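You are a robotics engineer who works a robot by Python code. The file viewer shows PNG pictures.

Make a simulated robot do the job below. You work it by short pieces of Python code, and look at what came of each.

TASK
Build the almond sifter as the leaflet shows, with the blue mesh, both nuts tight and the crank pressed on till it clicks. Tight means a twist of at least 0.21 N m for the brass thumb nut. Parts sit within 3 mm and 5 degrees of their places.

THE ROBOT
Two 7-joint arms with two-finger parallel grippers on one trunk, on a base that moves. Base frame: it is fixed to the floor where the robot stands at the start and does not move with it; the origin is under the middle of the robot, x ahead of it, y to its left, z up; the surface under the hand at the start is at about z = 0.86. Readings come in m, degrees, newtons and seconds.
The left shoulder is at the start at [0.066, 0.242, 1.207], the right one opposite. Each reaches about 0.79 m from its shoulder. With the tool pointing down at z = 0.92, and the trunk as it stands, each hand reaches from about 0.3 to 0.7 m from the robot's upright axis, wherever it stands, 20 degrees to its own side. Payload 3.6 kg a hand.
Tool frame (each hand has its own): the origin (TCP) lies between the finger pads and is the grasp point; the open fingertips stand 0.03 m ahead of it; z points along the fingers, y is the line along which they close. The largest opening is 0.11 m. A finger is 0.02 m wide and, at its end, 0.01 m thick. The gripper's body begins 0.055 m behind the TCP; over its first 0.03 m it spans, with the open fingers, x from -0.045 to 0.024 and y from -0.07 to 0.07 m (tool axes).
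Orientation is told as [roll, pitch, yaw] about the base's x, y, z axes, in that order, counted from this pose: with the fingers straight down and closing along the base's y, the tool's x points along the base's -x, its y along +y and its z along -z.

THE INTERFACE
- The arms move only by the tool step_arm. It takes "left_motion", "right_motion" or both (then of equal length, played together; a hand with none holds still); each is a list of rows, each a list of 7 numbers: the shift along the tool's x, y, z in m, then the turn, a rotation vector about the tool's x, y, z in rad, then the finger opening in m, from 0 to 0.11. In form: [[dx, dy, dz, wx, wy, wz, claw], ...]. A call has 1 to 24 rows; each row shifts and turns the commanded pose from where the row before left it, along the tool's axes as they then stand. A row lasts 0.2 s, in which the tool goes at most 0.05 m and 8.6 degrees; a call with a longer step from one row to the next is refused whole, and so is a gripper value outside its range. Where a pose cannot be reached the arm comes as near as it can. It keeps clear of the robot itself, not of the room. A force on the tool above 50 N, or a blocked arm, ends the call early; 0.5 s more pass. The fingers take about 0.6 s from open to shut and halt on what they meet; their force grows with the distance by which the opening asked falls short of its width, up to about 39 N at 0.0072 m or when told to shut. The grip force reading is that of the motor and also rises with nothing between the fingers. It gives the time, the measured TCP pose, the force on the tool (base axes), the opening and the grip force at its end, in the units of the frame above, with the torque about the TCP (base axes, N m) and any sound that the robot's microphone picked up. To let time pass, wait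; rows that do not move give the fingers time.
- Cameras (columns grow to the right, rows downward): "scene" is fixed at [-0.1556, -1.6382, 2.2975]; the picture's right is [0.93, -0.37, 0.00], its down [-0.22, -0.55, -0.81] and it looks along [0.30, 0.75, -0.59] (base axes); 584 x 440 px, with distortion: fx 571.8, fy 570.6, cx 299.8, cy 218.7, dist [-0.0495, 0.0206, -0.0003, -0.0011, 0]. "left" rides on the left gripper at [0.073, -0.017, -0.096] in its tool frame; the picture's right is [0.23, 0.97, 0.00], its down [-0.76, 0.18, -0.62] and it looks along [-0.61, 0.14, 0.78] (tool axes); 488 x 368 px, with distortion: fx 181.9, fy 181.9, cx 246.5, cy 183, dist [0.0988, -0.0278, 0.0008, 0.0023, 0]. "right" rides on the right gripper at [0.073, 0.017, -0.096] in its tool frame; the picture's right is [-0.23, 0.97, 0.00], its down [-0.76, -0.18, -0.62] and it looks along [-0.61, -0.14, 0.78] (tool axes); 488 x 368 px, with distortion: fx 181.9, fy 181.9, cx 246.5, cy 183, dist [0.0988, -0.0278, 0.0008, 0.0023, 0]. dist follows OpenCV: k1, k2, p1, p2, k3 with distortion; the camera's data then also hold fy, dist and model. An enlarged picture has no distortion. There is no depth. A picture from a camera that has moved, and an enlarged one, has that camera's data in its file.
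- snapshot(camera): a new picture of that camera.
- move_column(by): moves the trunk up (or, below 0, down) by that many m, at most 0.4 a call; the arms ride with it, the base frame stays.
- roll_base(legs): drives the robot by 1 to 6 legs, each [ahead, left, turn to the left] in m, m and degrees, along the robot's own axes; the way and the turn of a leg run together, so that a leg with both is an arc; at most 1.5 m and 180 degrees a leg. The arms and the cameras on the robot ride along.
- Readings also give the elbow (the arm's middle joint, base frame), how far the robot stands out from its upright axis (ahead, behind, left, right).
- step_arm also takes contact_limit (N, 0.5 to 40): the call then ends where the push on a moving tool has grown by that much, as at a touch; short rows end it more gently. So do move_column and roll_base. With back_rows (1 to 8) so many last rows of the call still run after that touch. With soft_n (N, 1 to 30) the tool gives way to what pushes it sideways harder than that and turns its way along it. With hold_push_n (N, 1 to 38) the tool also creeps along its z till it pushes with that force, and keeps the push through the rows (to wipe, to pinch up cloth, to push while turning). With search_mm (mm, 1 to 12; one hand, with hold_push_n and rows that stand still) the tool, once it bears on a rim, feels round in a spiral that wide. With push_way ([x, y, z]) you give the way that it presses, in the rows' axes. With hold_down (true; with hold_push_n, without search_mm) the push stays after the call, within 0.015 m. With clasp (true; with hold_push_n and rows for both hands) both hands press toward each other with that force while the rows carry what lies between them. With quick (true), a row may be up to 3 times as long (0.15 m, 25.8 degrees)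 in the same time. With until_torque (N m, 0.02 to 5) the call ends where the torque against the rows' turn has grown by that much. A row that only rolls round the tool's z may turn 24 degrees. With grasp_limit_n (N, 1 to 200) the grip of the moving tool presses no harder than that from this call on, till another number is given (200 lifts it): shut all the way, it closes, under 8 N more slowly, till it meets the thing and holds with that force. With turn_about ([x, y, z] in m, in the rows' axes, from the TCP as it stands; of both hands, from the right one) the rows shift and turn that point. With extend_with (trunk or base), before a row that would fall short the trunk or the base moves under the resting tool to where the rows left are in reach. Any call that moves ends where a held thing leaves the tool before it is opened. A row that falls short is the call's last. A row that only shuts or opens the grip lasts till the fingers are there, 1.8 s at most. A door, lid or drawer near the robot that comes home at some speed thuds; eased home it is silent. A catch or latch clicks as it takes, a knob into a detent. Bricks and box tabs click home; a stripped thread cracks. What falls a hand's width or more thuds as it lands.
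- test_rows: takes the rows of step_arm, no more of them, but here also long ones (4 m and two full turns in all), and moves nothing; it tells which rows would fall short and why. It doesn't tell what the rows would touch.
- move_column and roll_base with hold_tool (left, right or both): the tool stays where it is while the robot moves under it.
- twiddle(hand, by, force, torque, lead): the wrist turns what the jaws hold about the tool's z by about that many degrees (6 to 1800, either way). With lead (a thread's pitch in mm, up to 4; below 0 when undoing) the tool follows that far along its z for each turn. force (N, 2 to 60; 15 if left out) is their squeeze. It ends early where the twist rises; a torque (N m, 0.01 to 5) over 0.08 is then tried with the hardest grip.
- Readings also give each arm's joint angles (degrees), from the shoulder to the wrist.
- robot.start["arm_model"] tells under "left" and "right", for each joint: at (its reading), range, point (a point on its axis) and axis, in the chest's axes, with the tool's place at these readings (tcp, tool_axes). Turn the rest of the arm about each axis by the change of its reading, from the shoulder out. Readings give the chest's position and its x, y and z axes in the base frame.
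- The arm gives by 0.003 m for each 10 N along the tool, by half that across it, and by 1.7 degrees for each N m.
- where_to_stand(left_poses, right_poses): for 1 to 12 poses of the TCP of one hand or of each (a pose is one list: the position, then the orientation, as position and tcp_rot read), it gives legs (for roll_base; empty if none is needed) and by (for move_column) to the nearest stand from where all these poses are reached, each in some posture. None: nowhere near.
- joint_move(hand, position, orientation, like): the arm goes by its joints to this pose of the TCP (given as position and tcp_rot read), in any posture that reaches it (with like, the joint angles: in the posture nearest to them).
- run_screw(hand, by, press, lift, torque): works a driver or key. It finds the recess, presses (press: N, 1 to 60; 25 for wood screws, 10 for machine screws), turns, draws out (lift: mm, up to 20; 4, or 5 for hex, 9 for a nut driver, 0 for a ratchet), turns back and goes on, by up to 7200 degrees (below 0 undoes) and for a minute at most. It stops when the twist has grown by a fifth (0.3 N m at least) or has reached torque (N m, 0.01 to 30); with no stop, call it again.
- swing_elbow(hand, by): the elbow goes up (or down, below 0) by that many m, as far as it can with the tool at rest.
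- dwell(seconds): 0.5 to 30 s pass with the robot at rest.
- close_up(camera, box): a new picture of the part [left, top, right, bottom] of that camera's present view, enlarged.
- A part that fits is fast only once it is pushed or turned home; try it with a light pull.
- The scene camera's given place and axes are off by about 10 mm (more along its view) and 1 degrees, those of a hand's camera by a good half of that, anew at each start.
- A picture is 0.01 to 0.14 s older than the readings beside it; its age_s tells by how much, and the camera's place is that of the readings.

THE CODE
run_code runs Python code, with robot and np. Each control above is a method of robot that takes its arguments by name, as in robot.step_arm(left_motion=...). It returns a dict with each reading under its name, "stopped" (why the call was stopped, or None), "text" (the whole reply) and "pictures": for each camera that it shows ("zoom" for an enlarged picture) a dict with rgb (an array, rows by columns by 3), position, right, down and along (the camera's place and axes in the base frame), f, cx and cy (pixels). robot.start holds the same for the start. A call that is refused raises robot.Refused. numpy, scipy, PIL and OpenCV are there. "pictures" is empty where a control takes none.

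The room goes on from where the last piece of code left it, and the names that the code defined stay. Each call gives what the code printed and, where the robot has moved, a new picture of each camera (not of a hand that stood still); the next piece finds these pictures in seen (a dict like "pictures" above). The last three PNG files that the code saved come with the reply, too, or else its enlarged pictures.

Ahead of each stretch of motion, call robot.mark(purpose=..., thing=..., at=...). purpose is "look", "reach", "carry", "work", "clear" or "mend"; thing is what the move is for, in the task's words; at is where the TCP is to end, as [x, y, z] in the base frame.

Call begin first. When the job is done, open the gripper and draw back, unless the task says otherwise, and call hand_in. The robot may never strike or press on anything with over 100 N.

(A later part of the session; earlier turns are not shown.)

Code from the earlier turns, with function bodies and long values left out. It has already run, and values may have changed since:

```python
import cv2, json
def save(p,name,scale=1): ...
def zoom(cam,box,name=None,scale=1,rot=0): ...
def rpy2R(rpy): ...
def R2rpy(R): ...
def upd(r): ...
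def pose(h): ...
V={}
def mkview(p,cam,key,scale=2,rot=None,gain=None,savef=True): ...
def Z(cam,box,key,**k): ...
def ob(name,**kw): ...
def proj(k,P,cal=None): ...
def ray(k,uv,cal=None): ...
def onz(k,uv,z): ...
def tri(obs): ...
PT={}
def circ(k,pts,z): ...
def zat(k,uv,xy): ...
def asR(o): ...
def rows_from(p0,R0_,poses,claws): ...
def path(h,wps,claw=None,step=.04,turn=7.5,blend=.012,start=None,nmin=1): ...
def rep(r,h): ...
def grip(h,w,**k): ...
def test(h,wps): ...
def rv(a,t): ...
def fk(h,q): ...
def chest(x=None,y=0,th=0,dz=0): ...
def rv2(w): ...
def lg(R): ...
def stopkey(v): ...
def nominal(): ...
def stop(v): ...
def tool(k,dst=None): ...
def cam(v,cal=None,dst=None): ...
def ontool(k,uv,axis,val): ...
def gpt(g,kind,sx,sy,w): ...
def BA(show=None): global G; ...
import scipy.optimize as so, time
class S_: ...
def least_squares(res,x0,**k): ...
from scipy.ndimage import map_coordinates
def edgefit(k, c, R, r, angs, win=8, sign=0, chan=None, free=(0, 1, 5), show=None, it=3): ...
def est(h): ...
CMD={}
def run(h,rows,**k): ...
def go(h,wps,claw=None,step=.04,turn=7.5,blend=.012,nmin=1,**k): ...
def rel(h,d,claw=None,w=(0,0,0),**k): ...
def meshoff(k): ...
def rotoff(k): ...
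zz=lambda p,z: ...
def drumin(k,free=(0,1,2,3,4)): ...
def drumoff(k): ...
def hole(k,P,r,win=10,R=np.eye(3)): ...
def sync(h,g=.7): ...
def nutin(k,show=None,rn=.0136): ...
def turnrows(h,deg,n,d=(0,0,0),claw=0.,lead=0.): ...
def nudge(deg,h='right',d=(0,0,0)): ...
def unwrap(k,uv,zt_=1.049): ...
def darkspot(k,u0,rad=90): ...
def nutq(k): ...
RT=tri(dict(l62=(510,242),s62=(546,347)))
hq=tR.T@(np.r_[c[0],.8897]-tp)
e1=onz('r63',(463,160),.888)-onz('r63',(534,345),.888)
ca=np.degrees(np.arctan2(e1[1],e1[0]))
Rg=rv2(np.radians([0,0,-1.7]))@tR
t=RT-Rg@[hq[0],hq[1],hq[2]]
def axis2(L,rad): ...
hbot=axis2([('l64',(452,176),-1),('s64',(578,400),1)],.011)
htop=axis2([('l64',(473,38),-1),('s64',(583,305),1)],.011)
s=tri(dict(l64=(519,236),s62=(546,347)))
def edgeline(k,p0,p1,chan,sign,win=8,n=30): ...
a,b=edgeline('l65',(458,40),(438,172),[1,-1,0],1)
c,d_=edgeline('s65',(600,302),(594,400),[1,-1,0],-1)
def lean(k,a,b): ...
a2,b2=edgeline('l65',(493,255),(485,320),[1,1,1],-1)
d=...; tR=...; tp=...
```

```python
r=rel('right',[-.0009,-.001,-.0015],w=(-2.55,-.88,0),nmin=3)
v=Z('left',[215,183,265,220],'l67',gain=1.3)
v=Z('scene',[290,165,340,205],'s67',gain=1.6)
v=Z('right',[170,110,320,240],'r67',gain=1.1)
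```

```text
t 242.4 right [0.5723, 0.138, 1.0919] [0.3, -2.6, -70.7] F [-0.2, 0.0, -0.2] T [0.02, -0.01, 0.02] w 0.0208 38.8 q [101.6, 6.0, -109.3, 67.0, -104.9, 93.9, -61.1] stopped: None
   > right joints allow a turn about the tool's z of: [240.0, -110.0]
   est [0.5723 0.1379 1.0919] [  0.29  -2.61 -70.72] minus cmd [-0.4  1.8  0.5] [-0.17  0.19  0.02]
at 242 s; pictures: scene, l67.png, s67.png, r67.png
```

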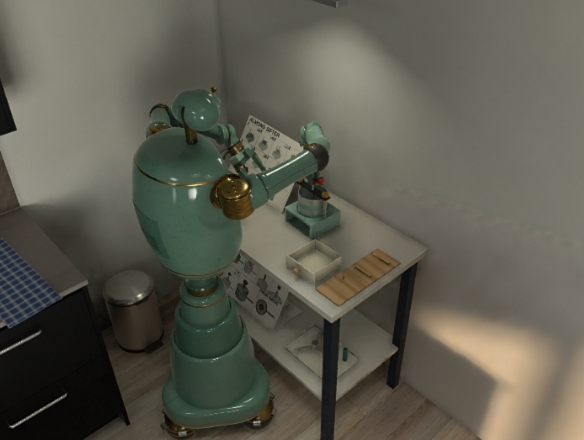

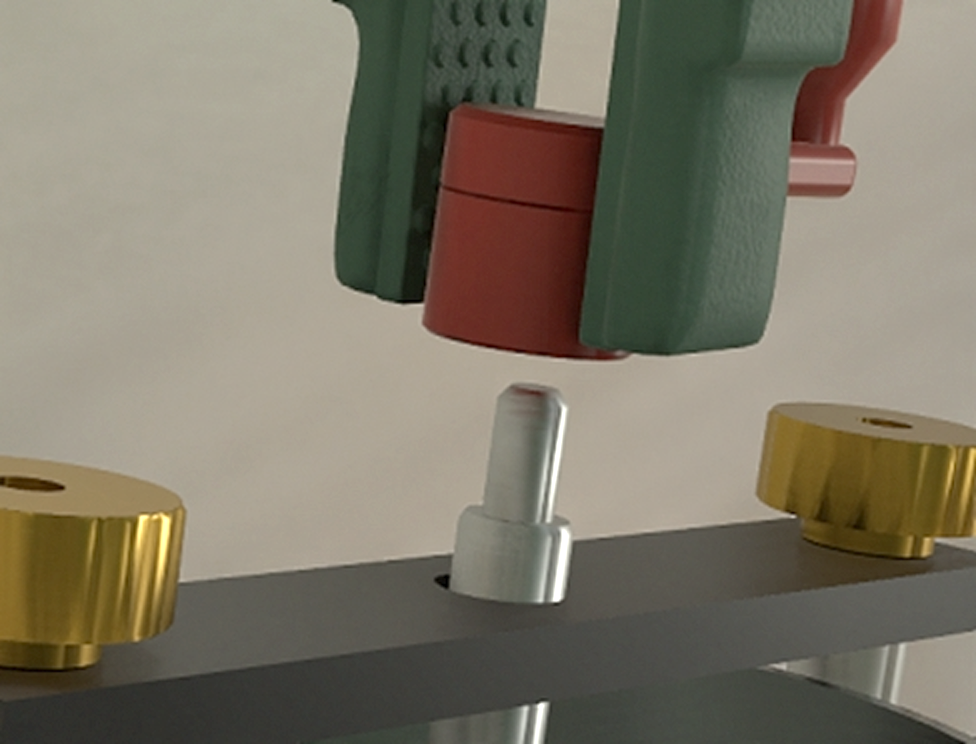

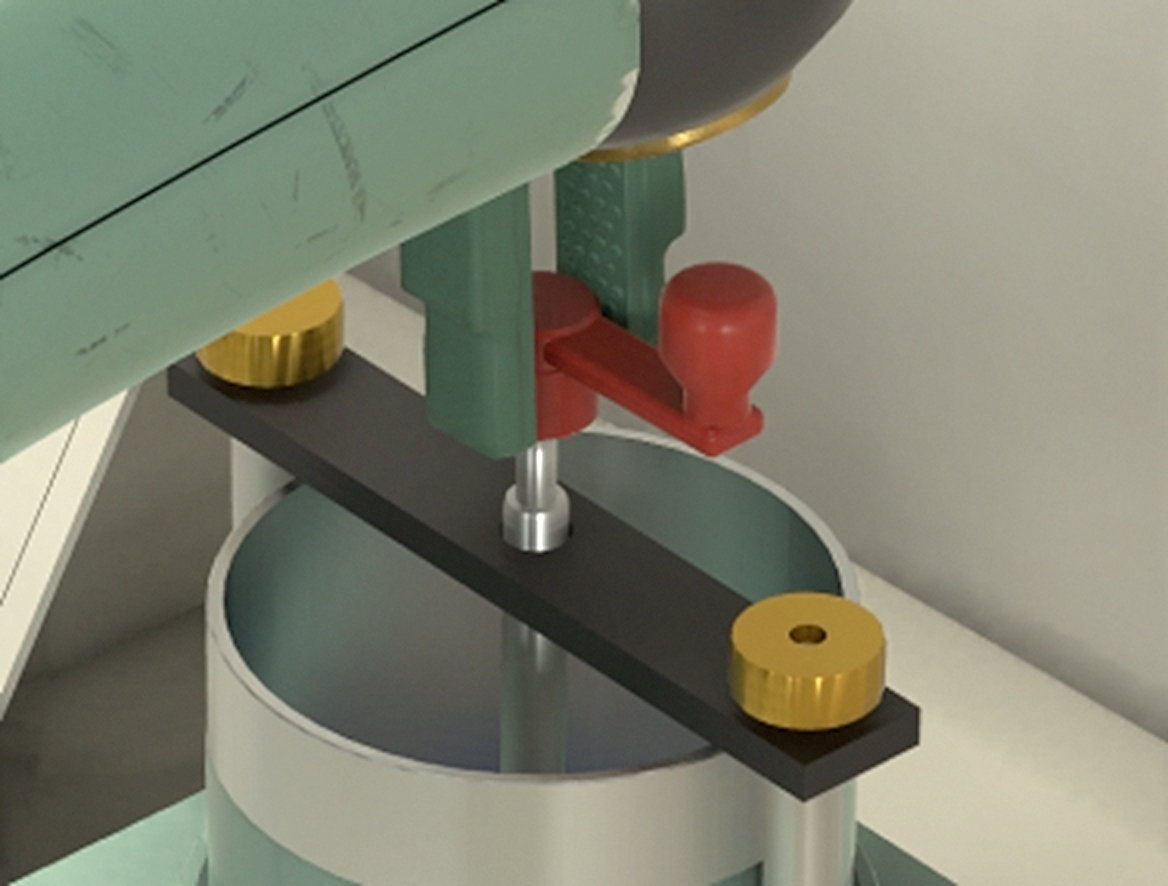

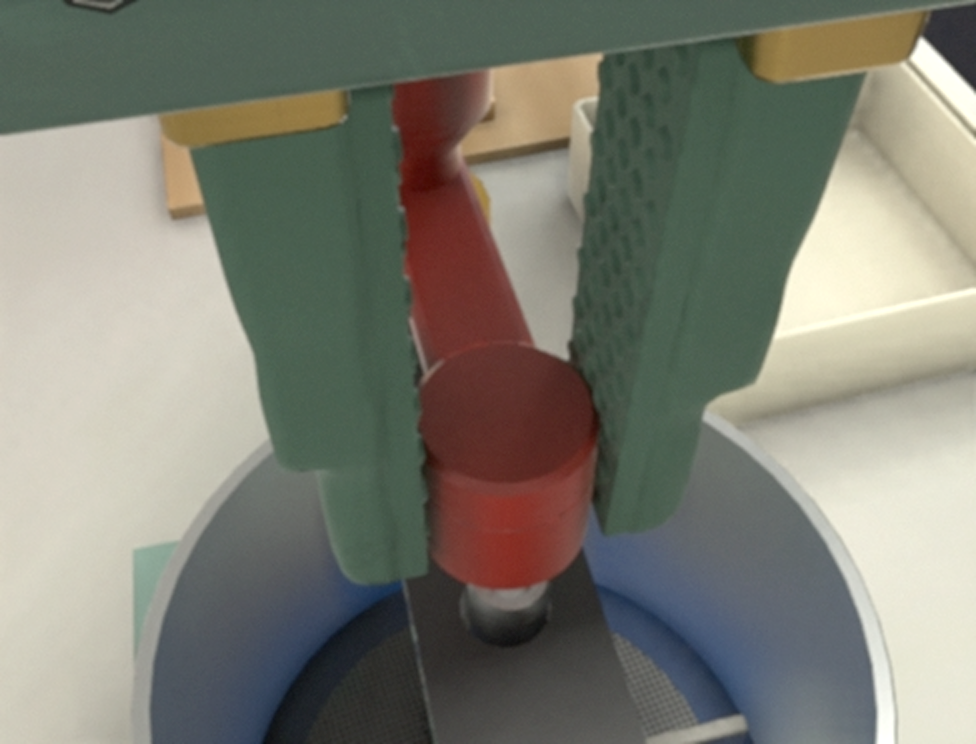

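```python
a,b=edgeline('l67',(448,125),(423,315),[1,-1,0],1); print(lean('l67',a,b))
h=axis2([('l67',b,-1),('s67',(597,405),1)],.011); s=tri(dict(l67=(535,386),s62=(546,347))); d=s[:2]-h; print(h,s,d*1000)
assert np.linalg.norm(d)<.003
robot.mark(purpose='work',thing='crank',at=[.572,.137,1.076])
p,R=CMD['right']
r=go('right',[(p+[d[0]*.8,d[1]*.8,-.0005],R),(p+[d[0]*.8,d[1]*.8,-.018],R)],step=.0012,blend=0,contact_limit=5)
v=Z('left',[215,183,265,220],'l68',gain=1.3)
v=Z('scene',[290,165,340,205],'s68',gain=1.6)
v=Z('right',[170,110,320,240],'r68',gain=1.1)
```

```text
(array([ 0.5563,  0.831 , -0.0012]), np.float64(-0.06692682347666118))
[0.5722 0.1406] [0.5717 0.139  1.0547] [-0.5014 -1.6007]
t 246.0 right [0.5722, 0.1365, 1.0746] [0.4, -2.3, -70.7] F [-1.8, 2.4, 3.7] T [0.02, 0.1, 0.03] w 0.0208 39.4 q [99.8, 6.3, -109.6, 67.0, -105.4, 92.0, -60.3] stopped: None
   > right joints allow a turn about the tool's z of: [240.0, -110.0]
   est [0.5723 0.1363 1.0749] [  0.29  -2.4  -70.73] minus cmd [0.1 1.1 1.4] [-0.13  0.35  0.  ]
at 246 s; pictures: scene, right, l68.png, s68.png, r68.png
```

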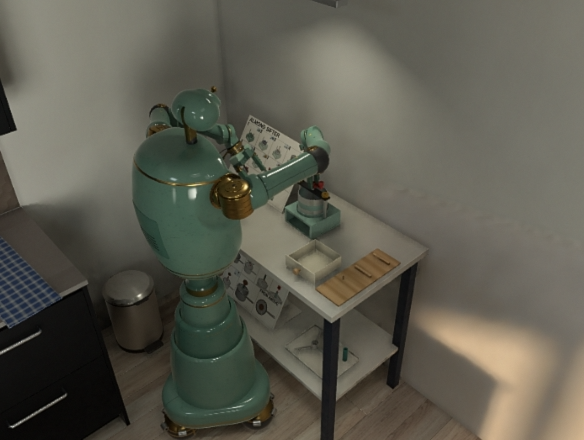

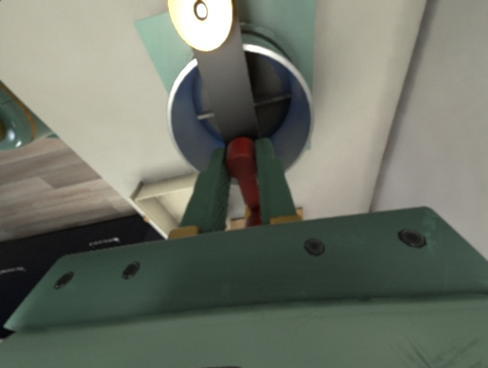

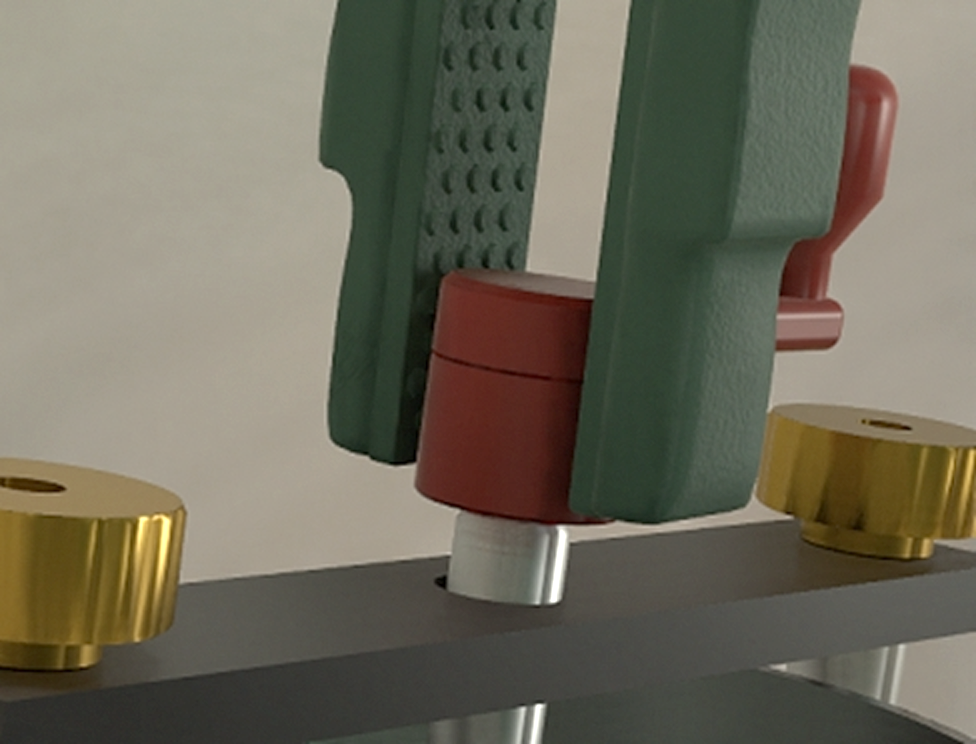

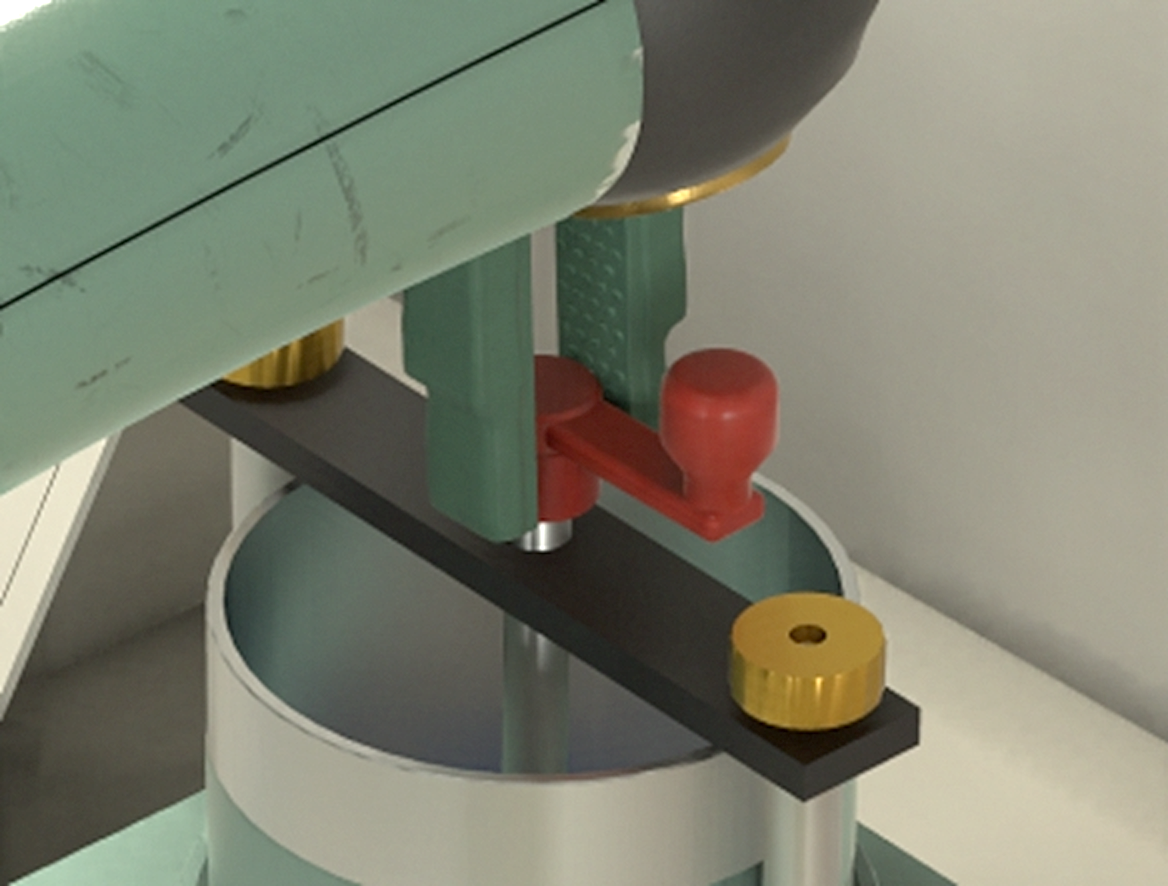

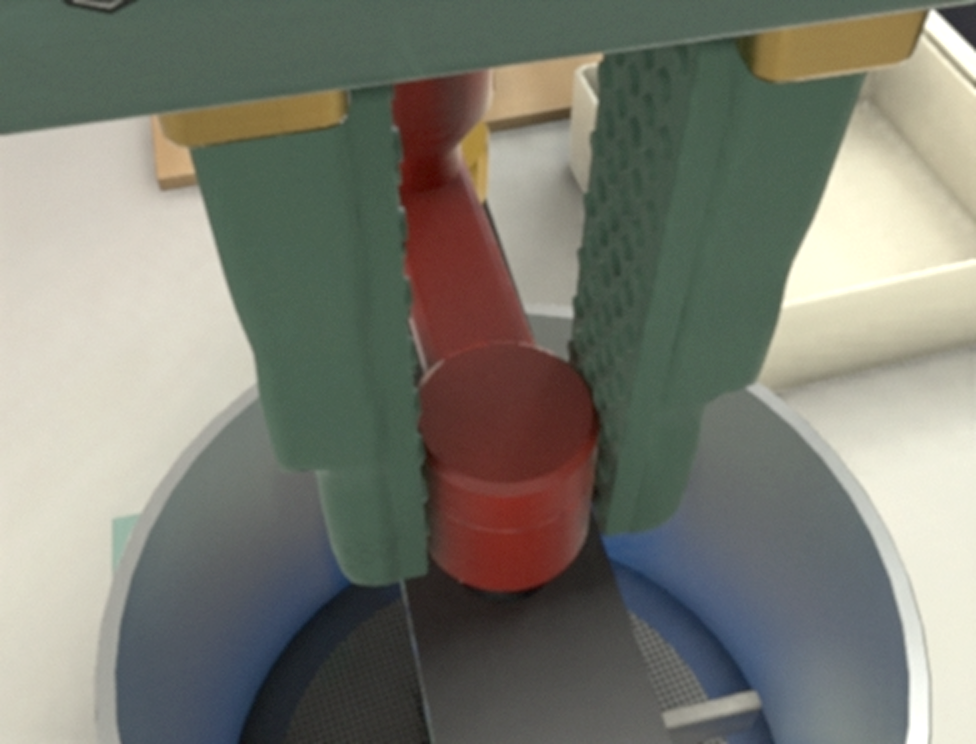

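```python
p,R=CMD['right']
rows=[[0,0,0,0,0,0,0.] for _ in range(10)]; rows[0][:3]=map(float,R.T@[-.0003,.0004,0])
r=run('right',rows,hold_push_n=18,push_way=[float(x) for x in R.T@[0,0,-1.]])
v=Z('left',[215,183,265,220],'l69',gain=1.3)
v=Z('right',[170,110,320,240],'r69',gain=1.1)
```

```text
t 248.2 right [0.5719, 0.1376, 1.0755] [0.4, -2.5, -70.8] F [-1.0, 1.7, 17.2] T [-0.09, 0.17, 0.01] w 0.0208 38.5 q [99.6, 6.0, -109.7, 66.5, -105.5, 92.0, -60.4] stopped: None
   > left_mean force: [-0.18, 0.07, 0.03]
   > right_mean force: [-1.46, 1.49, 17.03]
   > right joints allow a turn about the tool's z of: [240.0, -110.0]
   > heard: snap
   est [0.5719 0.1375 1.0751] [  0.36  -2.46 -70.83] minus cmd [-0.   1.6  1.2] [-0.03  0.2  -0.09]
at 248 s; pictures: scene, l69.png, r69.png
```

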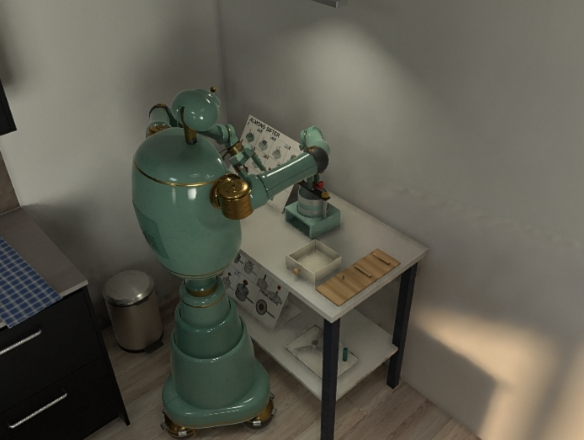

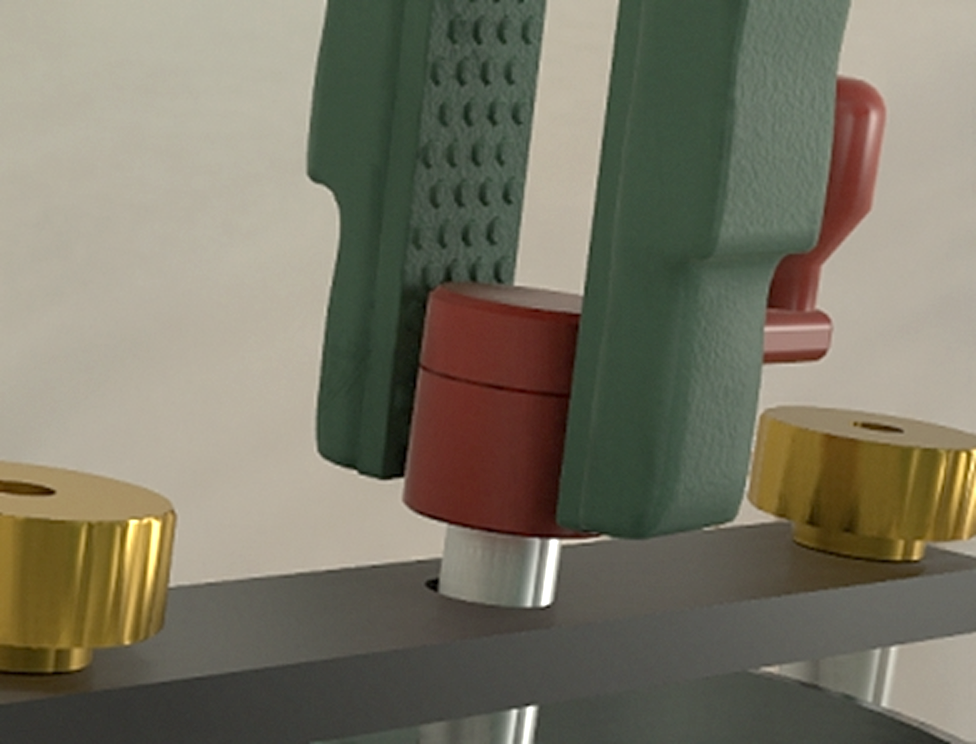

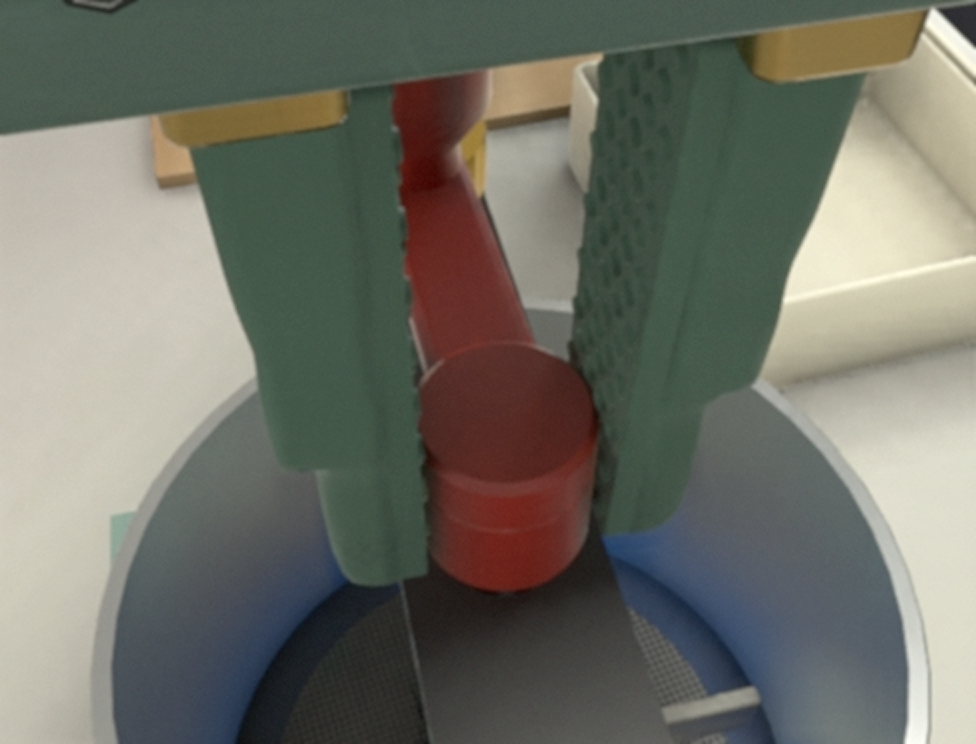

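```python
v=Z('scene',[275,195,345,250],'s70',gain=1.7)
v=Z('scene',[280,232,350,290],'s71',gain=1.5)
v=Z('left',[185,60,275,150],'l70',gain=1.5)
```

```text
at 248 s; pictures: s70.png, s71.png, l70.png
```

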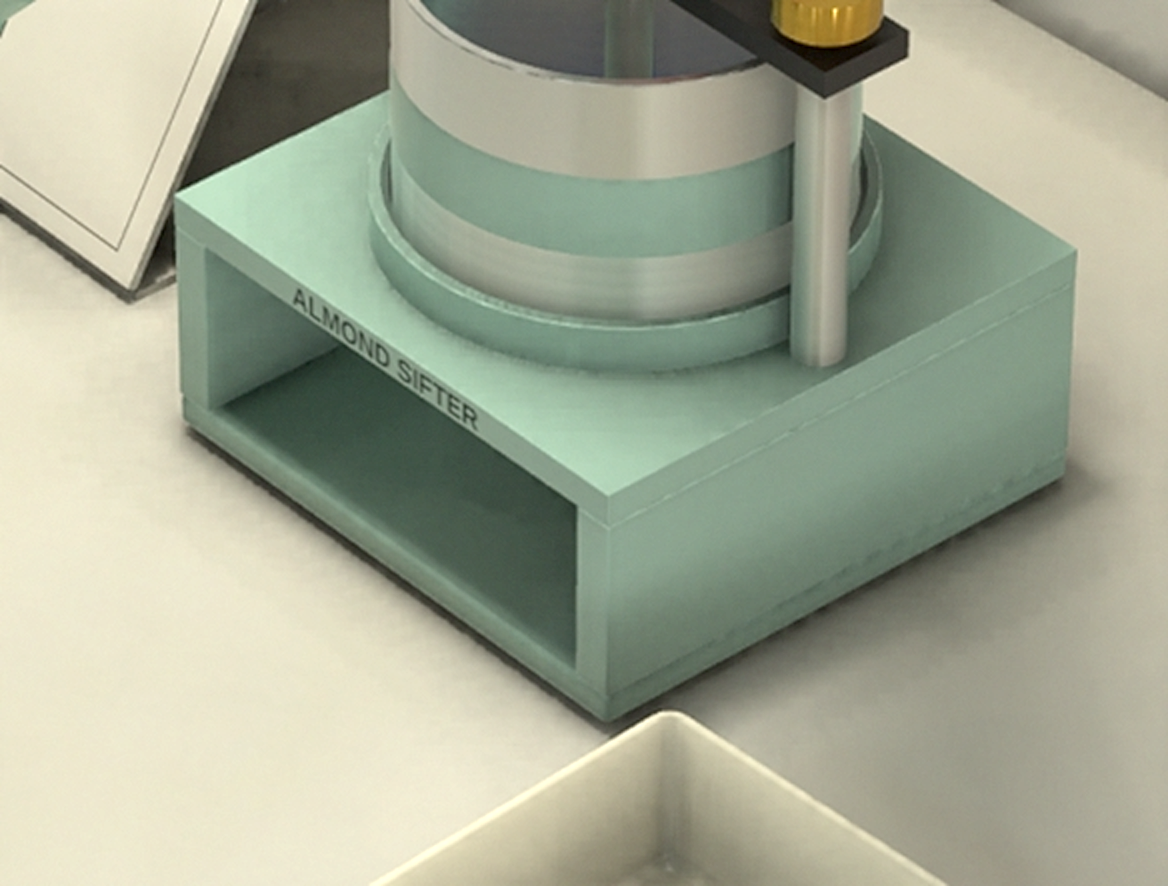

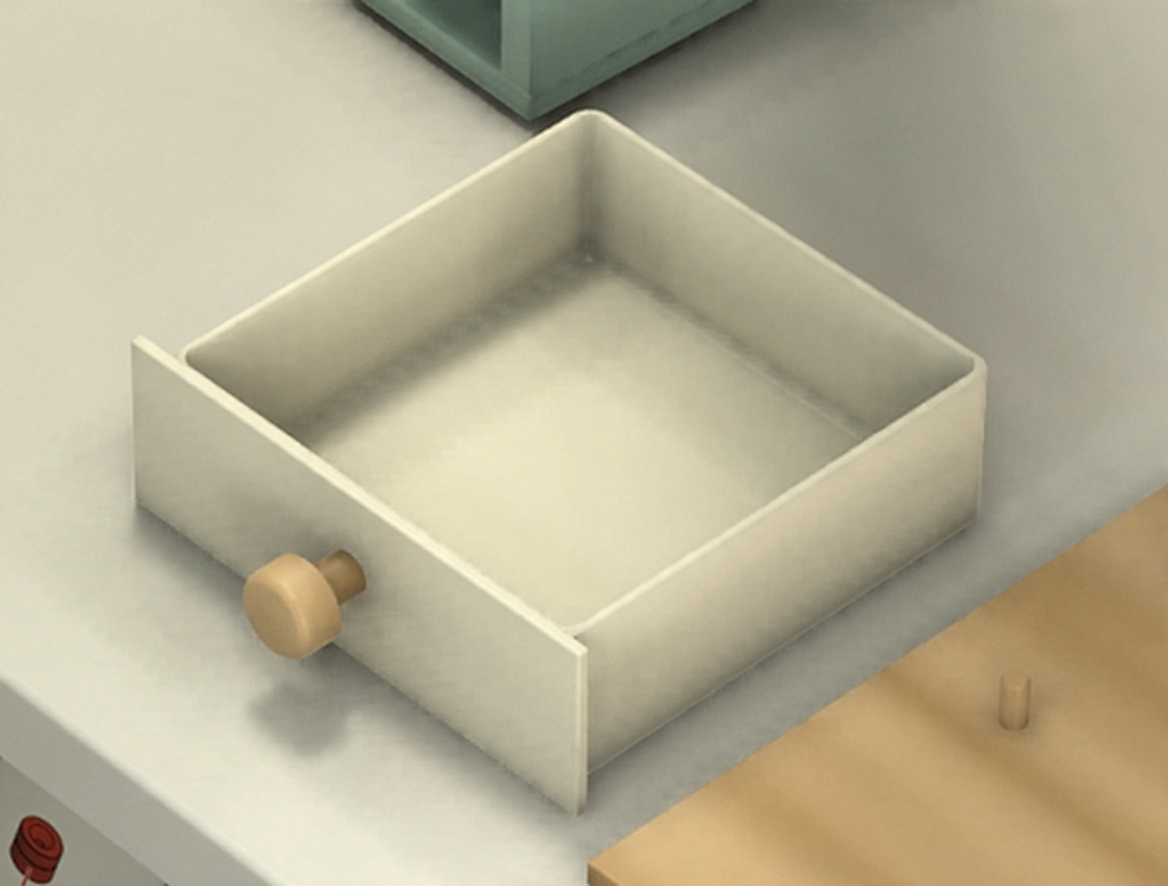

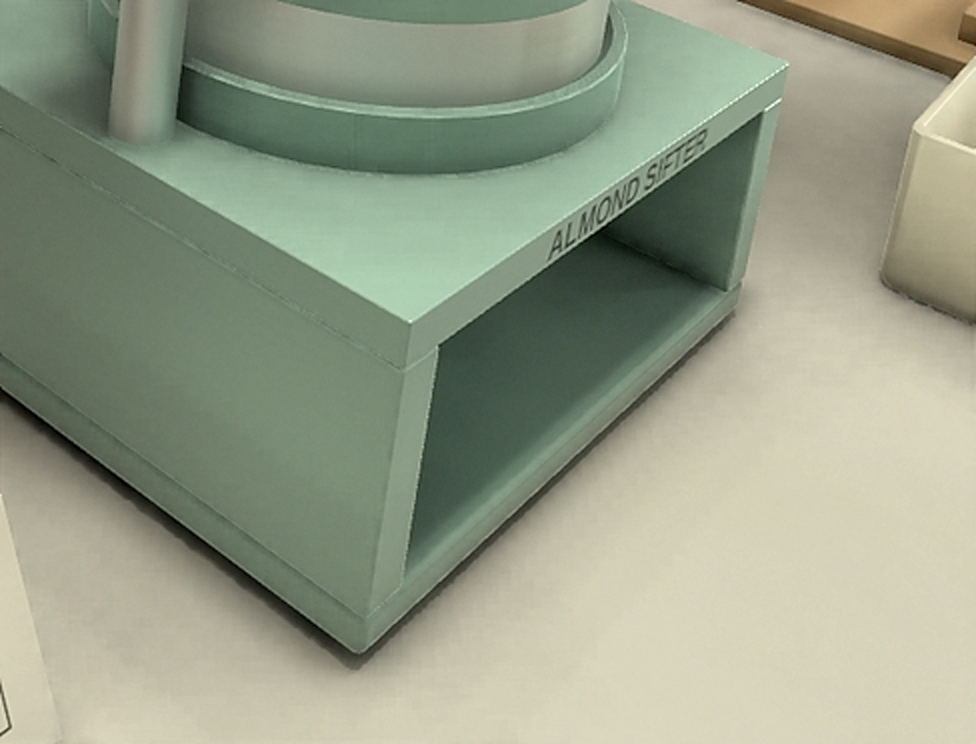

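```python
FL=tri(dict(s70=(175,195),l70=(411,324))); FR=tri(dict(s70=(609,496),l70=(789,63))); print(FL,FR,PT['hFL'],PT['hFR'])
HY=19.15; U=np.array([np.cos(np.radians(HY)),np.sin(np.radians(HY)),0]); W=np.array([-U[1],U[0],0]); F0=zz((FL+FR)/2,0)
def onplane(k,uv,P,n):
    o,d=ray(k,uv); return o+d*((P-o)@n)/(d@n)
H=lambda P:np.array([(P-F0)@U,(P-F0)@W,P[2]])
for k,L in(('s70',[(204,247),(209,410),(577,505),(577,672)]),('l70',[(439,346),(403,585),(763,110),(727,290)])): print(k,[H(onplane(k,uv,F0,U)) for uv in L])
pR=tri(dict(s71=(583,650),r3=(798,333),r37=(620,586),r4=(526,706))); pL=tri(dict(s71=(137,339),r3=(331,656))); print(pR,pL,onz('s71',(137,339),pR[2]))
pL=onz('s71',(137,339),pR[2]); dv=(pL-pR)/np.linalg.norm(pL-pR); du=np.cross(dv,[0,0,1]); D0=zz((pL+pR)/2,0); DY=np.degrees(np.arctan2(du[1],du[0])); print(D0,DY,np.linalg.norm(pL-pR))
D=lambda P:np.array([(P-D0)@du,(P-D0)@dv,P[2]])
bR=tri(dict(s71=(981,365),r3=(591,49),r4=(372,352))); bL=tri(dict(s71=(590,113),r3=(248,235),r4=(106,437),l70=(918,128))); print(D(bR),D(bL))
for uv in[(400,221),(790,232),(790,496),(785,488),(800,242)]: print(D(onz('s71',uv,bR[2])))
print('knob',[D(onplane('s71',uv,D0,dv)) for uv in[(277,613),(270,567),(300,556),(285,658),(345,572)]])
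print('bottom',D(onplane('s71',(581,814),D0,du)),D(onplane('s71',(137,502),D0,du)))
```

```text
[0.4675 0.192  0.9352] [0.5239 0.0322 0.9351] [0.4684 0.1925 0.9346] [0.5241 0.0331 0.9344]
s70 [array([0.    , 0.0736, 0.9246]), array([0.    , 0.0731, 0.8725]), array([-0.    , -0.0732,  0.9259]), array([ 0.    , -0.0736,  0.8734])]
l70 [array([0.    , 0.073 , 0.9249]), array([0.    , 0.0722, 0.8715]), array([ 0.    , -0.0716,  0.926 ]), array([ 0.    , -0.0722,  0.8733])]
[ 0.4376 -0.2152  0.9115] [ 0.3784 -0.0666  0.9099] [ 0.3779 -0.0684  0.9115]
[ 0.4078 -0.1418  0.    ] 22.125734207056592 0.15843879137226843
[ 0.147  -0.069   0.9085] [0.147  0.0689 0.9089]
[0.0817 0.0706 0.9085]
[ 0.1501 -0.0003  0.9085]
[ 0.078  -0.0714  0.9085]
[ 0.0792 -0.0685  0.9085]
[ 0.1491 -0.0048  0.9085]
knob [array([-0.0261,  0.    ,  0.8881]), array([-0.0282,  0.    ,  0.9042]), array([-0.0183,  0.    ,  0.9018]), array([-0.0237, -0.    ,  0.8719]), array([-0.0035, -0.    ,  0.8876])]
bottom [-0.     -0.0794  0.8588] [0.     0.0808 0.8569]
at 248 s; pictures: none, as the robot has not moved
```

```python
robot.mark(purpose='clear',thing='crank',at=[.572,.137,1.14])
r=grip('right',.04); sync('right',1.)
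gd=D0+du*.0015-dv*.029; gi=F0-U*.168-W*.029
wps=[((.571,.139,1.15),(0,-1,-70)),((.50,.02,1.14),DY-90),(zz(gd,1.02),DY-90),(zz(gd,.965),DY-90)]
test('right',wps+[(zz(gd,.906),DY-90),(zz(gd,.935),DY-90),(zz(gi,.935),HY-90),(zz(gi,.92),HY-90),(zz(gi+U*.118,.92),HY-90),(zz(F0-U*.12,.97),HY-90),(zz(F0-U*.12,.918),HY-90),(zz(F0-U*.06,.918),HY-90)])
robot.mark(purpose='reach',thing='drawer',at=list(zz(gd,.906)))
r=go('right',wps,step=.033,blend=.012)
v=Z('right',[130,0,400,205],'r72',gain=1.)
v=Z('left',[190,150,290,225],'l72',gain=1.3)
v=Z('scene',[265,165,375,290],'s72',gain=1.6)
```

```text
t 249.7 right [0.5729, 0.1376, 1.0748] [0.2, -2.2, -70.8] F [0.3, 0.6, -0.8] T [0.02, 0.0, 0.02] w 0.0399 0.0 q [99.6, 6.0, -109.7, 66.4, -105.3, 92.1, -60.6] stopped: None
   > left_mean force: [-0.03, 0.27, 0.34]
   > right_mean force: [-0.17, 0.65, -0.19]
   > right joints allow a turn about the tool's z of: [240.0, -110.0]
   est [0.5733 0.1371 1.0744] [  0.17  -2.29 -70.83] minus cmd [ 1.4 -0.4 -0.7] [-0.19  0.17 -0.01]
every row is in reach
t 253.6 right [0.4216, -0.1701, 0.9574] [0.1, -0.5, -67.6] F [0.5, 0.4, -0.4] T [0.01, -0.01, -0.02] w 0.0399 0.0 q [91.9, 64.6, -125.8, 132.6, -139.4, 76.0, -40.8] stopped: None
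   > right joints allow a turn about the tool's z of: [230.0, -140.0]
   est [ 0.4214 -0.17    0.9571] [  0.08  -0.5  -67.61] minus cmd [ 1.3 -1.9 -7.9] [ 0.08 -0.5   0.26]
at 254 s; pictures: scene, right, r72.png, l72.png, s72.png
```

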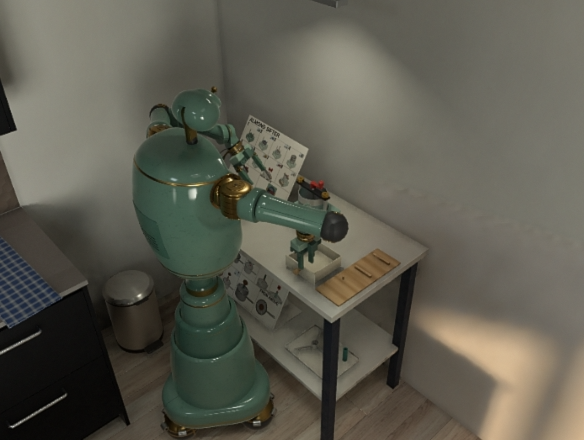

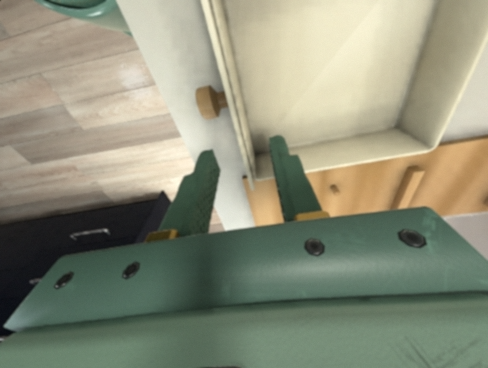

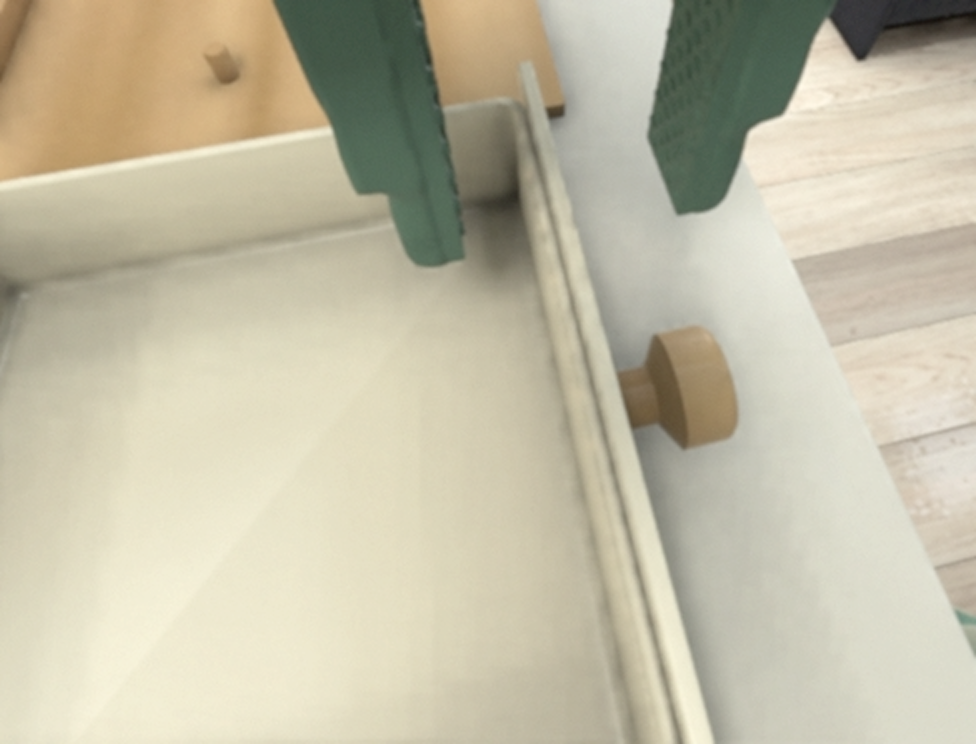

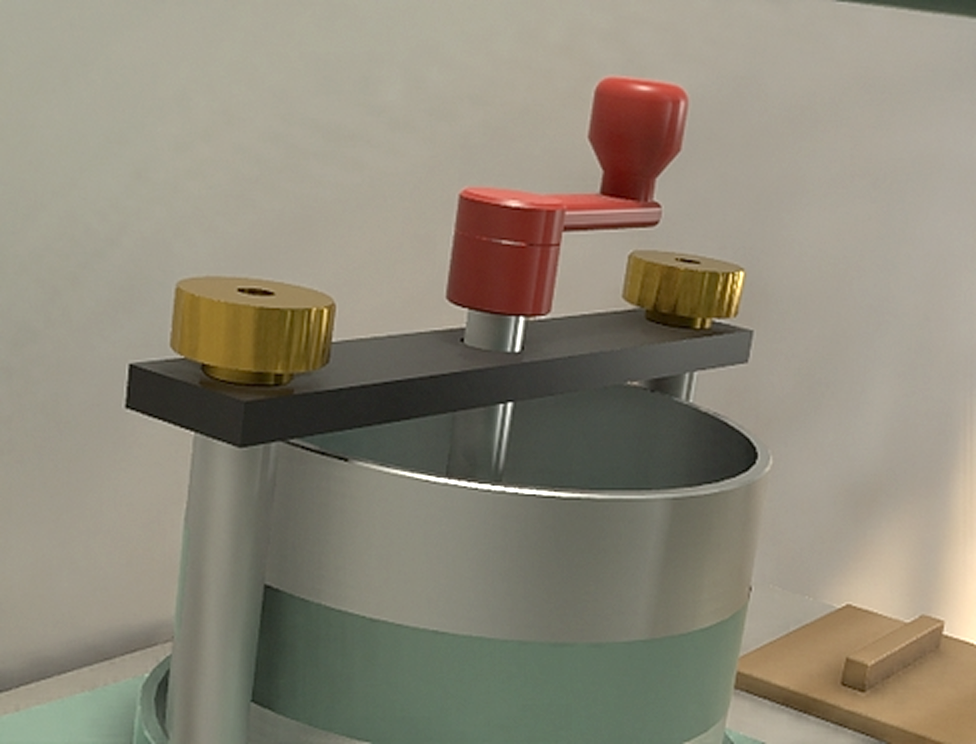

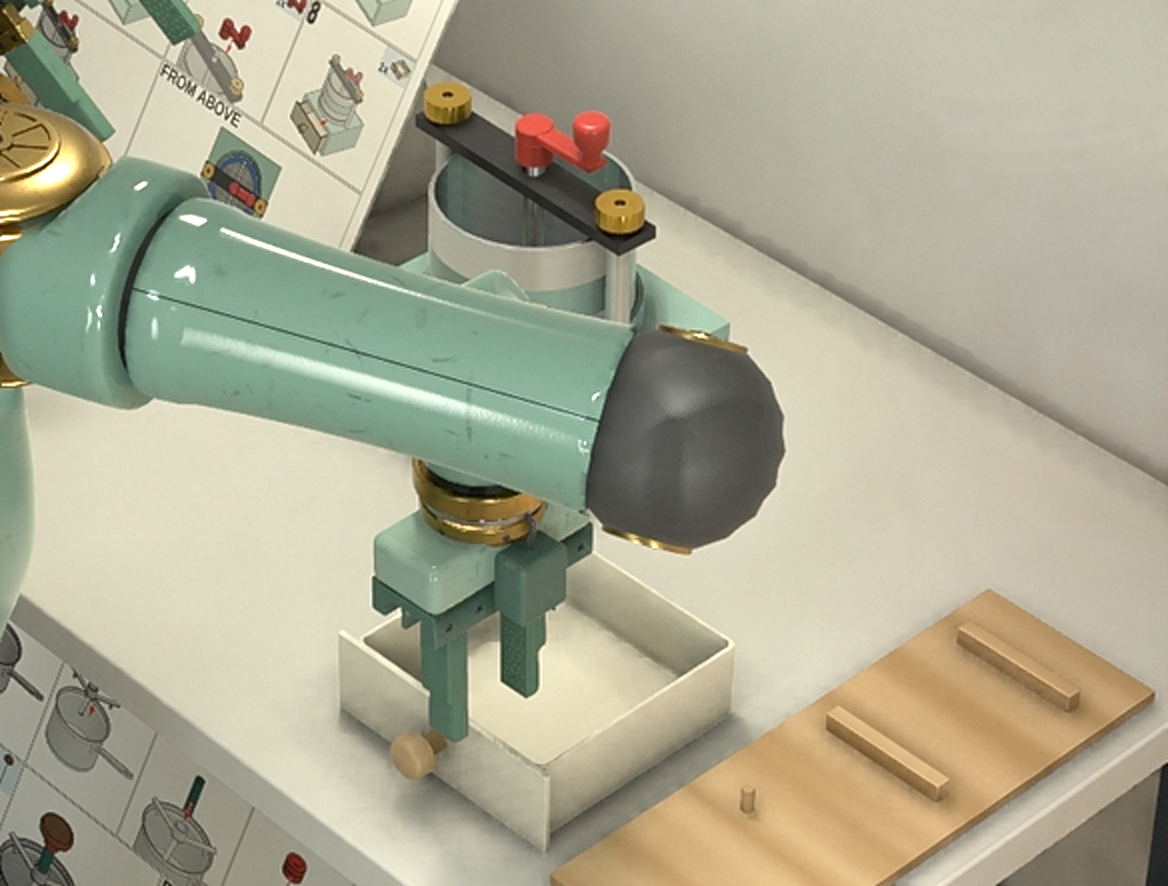

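```python
print([D(onz('r72',uv,.9115)) for uv in[(531,63),(712,740),(683,740)]],D(onz('r72',(645,740),.9085)),[D(onz('r72',uv,.888)) for uv in[(668,329),(688,447),(737,400)]])
sync('right',.9)
gd=D0+du*.002-dv*.031
r=go('right',[(zz(gd,.906),DY-90)],claw=.026,step=.012,contact_limit=8)
assert r['stopped'] is None
r=grip('right',0.)
v=Z('right',[170,0,488,240],'r73',gain=1.)
v=Z('scene',[280,232,350,290],'s73',gain=1.5)
```

```text
[array([-0.0012, -0.0804,  0.9115]), array([-0.0011,  0.0512,  0.9115]), array([0.003 , 0.0503, 0.9115])] [0.008  0.0495 0.9085] [array([-0.0196, -0.0137,  0.888 ]), array([-0.0157,  0.0107,  0.888 ]), array([-0.0292,  0.0042,  0.888 ])]
t 256.1 right [0.4203, -0.1709, 0.9061] [0.3, -0.2, -68.0] F [0.2, 0.4, 0.8] T [-0.03, 0.01, 0.01] w 0.0261 0.0 q [83.3, 61.0, -125.9, 126.0, -143.7, 69.3, -36.4] stopped: None
   > right joints allow a turn about the tool's z of: [240.0, -150.0]
   est [ 0.42   -0.1713  0.9064] [  0.25  -0.24 -67.94] minus cmd [-1.3 -1.6  0.4] [ 0.25 -0.24 -0.06]
t 256.7 right [0.4205, -0.1704, 0.9059] [0.2, -0.4, -67.9] F [0.1, 0.7, 0.8] T [-0.04, -0.01, 0.01] w 0.0068 38.9 q [83.3, 60.8, -125.9, 125.9, -143.5, 69.3, -36.5] stopped: None
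   > left_mean force: [-0.1, -0.09, 0.38]
   > right_mean force: [0.07, -0.18, 0.2]
   > right joints allow a turn about the tool's z of: [240.0, -150.0]
   est [ 0.4206 -0.1705  0.906 ] [  0.13  -0.36 -67.89] minus cmd [-0.4 -0.3 -0.1] [ 0.07 -0.3  -0.  ]
at 257 s; pictures: scene, right, r73.png, s73.png
```

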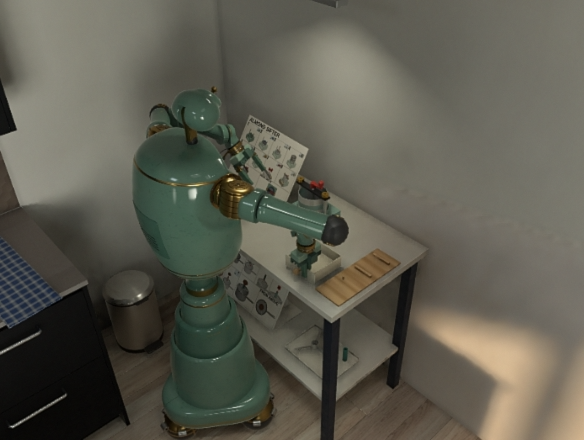

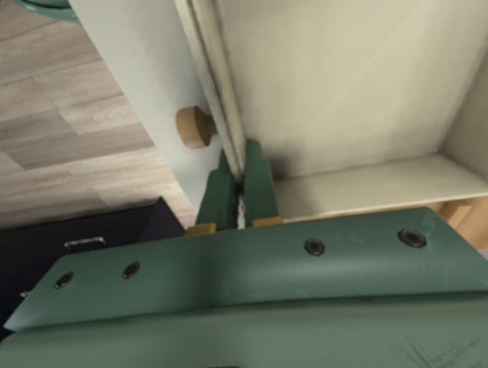

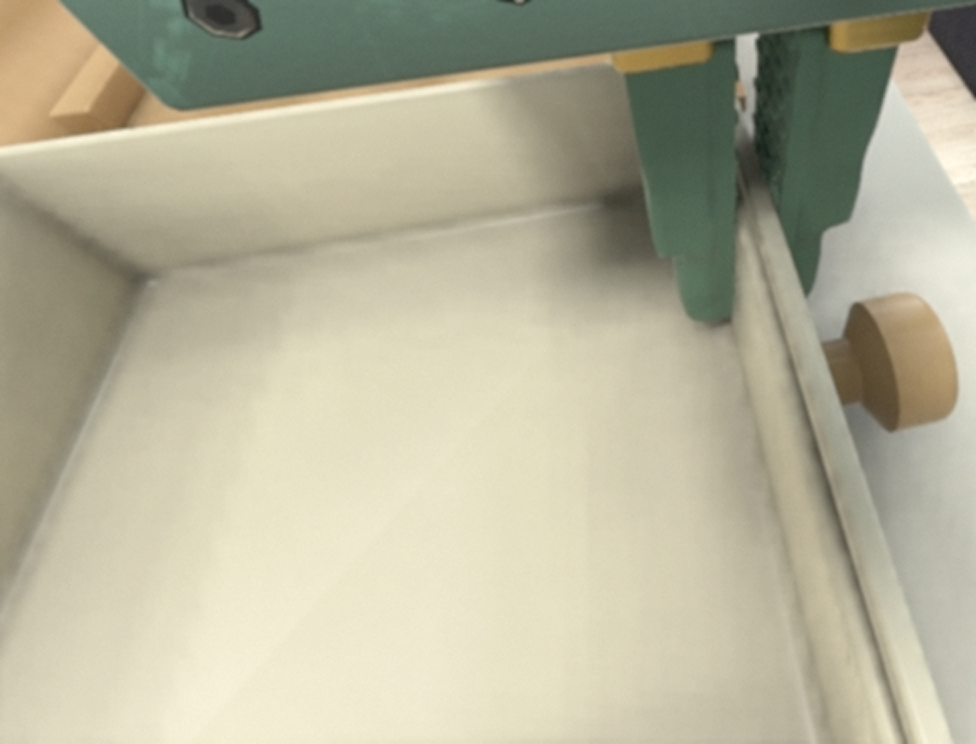

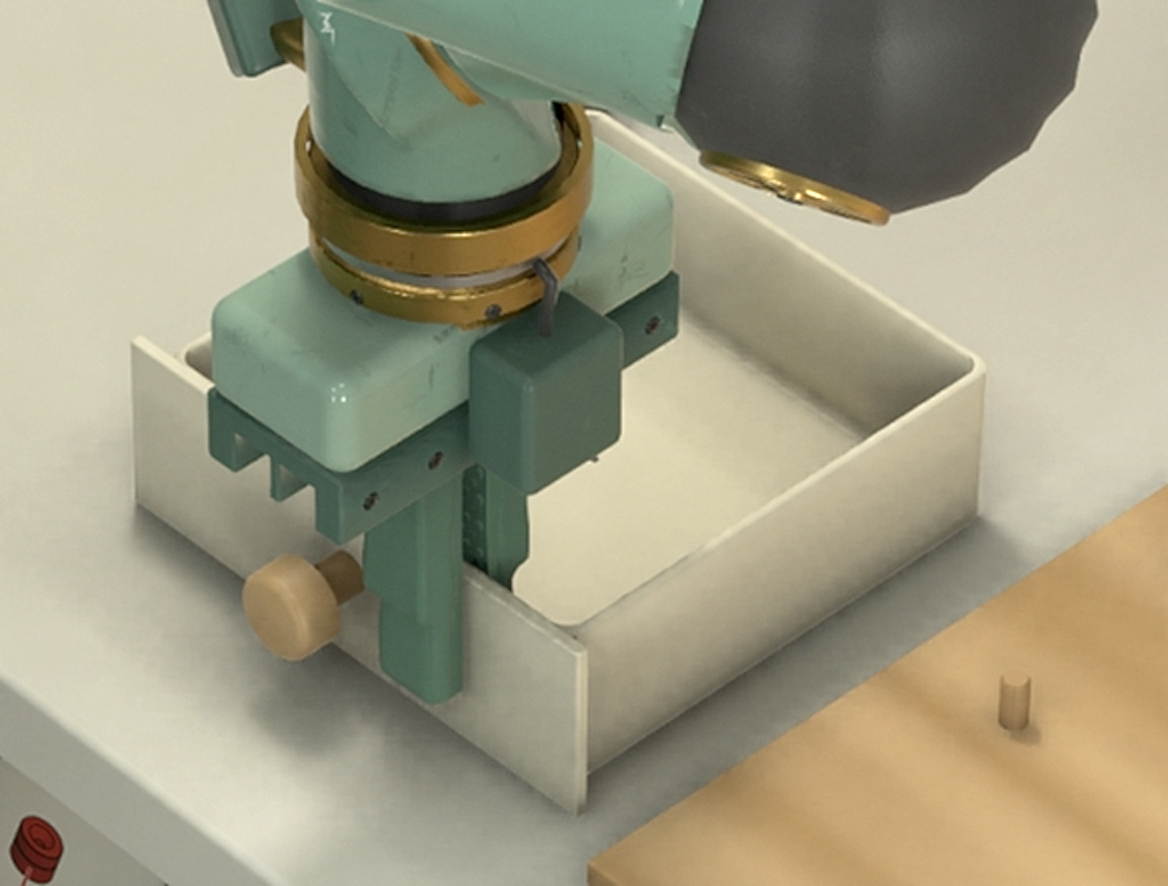

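```python
tp0,tR0=tool('r73'); gD=D(tp0); print(gD,H(tp0))
Rd=rv2(np.radians([0,0,HY-DY]))@tR0
def dpos(u,v=0,dz=.0145): return zz(F0+U*(u+gD[0])+W*(v+gD[1]),tp0[2]+dz)
robot.mark(purpose='carry',thing='drawer',at=list(dpos(-.052)))
r=go('right',[(tp0+[0,0,.025]-U*.003,tR0),(dpos(-.172,-.13,.027),Rd),(dpos(-.172,-.01,.02),Rd),(dpos(-.162),Rd)],step=.022,blend=.006)
v=Z('scene',[240,195,335,275],'s74',gain=1.6)
v=Z('left',[90,40,270,160],'l74',gain=1.4)
v=Z('right',[170,0,488,240],'r74',gain=1.)
```

```text
[ 0.0011 -0.0314  0.906 ] [-0.1636 -0.2423  0.906 ]
t 259.5 right [0.3539, 0.0322, 0.9186] [0.0, -0.2, -70.8] F [0.5, -0.6, -1.3] T [-0.09, 0.08, -0.01] w 0.0068 38.7 q [76.9, 22.1, -113.5, 117.6, -143.7, 86.1, -12.9] stopped: None
   > right joints allow a turn about the tool's z of: [200.0, -190.0]
   est [0.3541 0.0316 0.919 ] [ -0.05  -0.17 -70.81] minus cmd [ 0.   1.9 -1.6] [-0.18  0.19  0.05]
at 259 s; pictures: scene, right, s74.png, l74.png, r74.png
```

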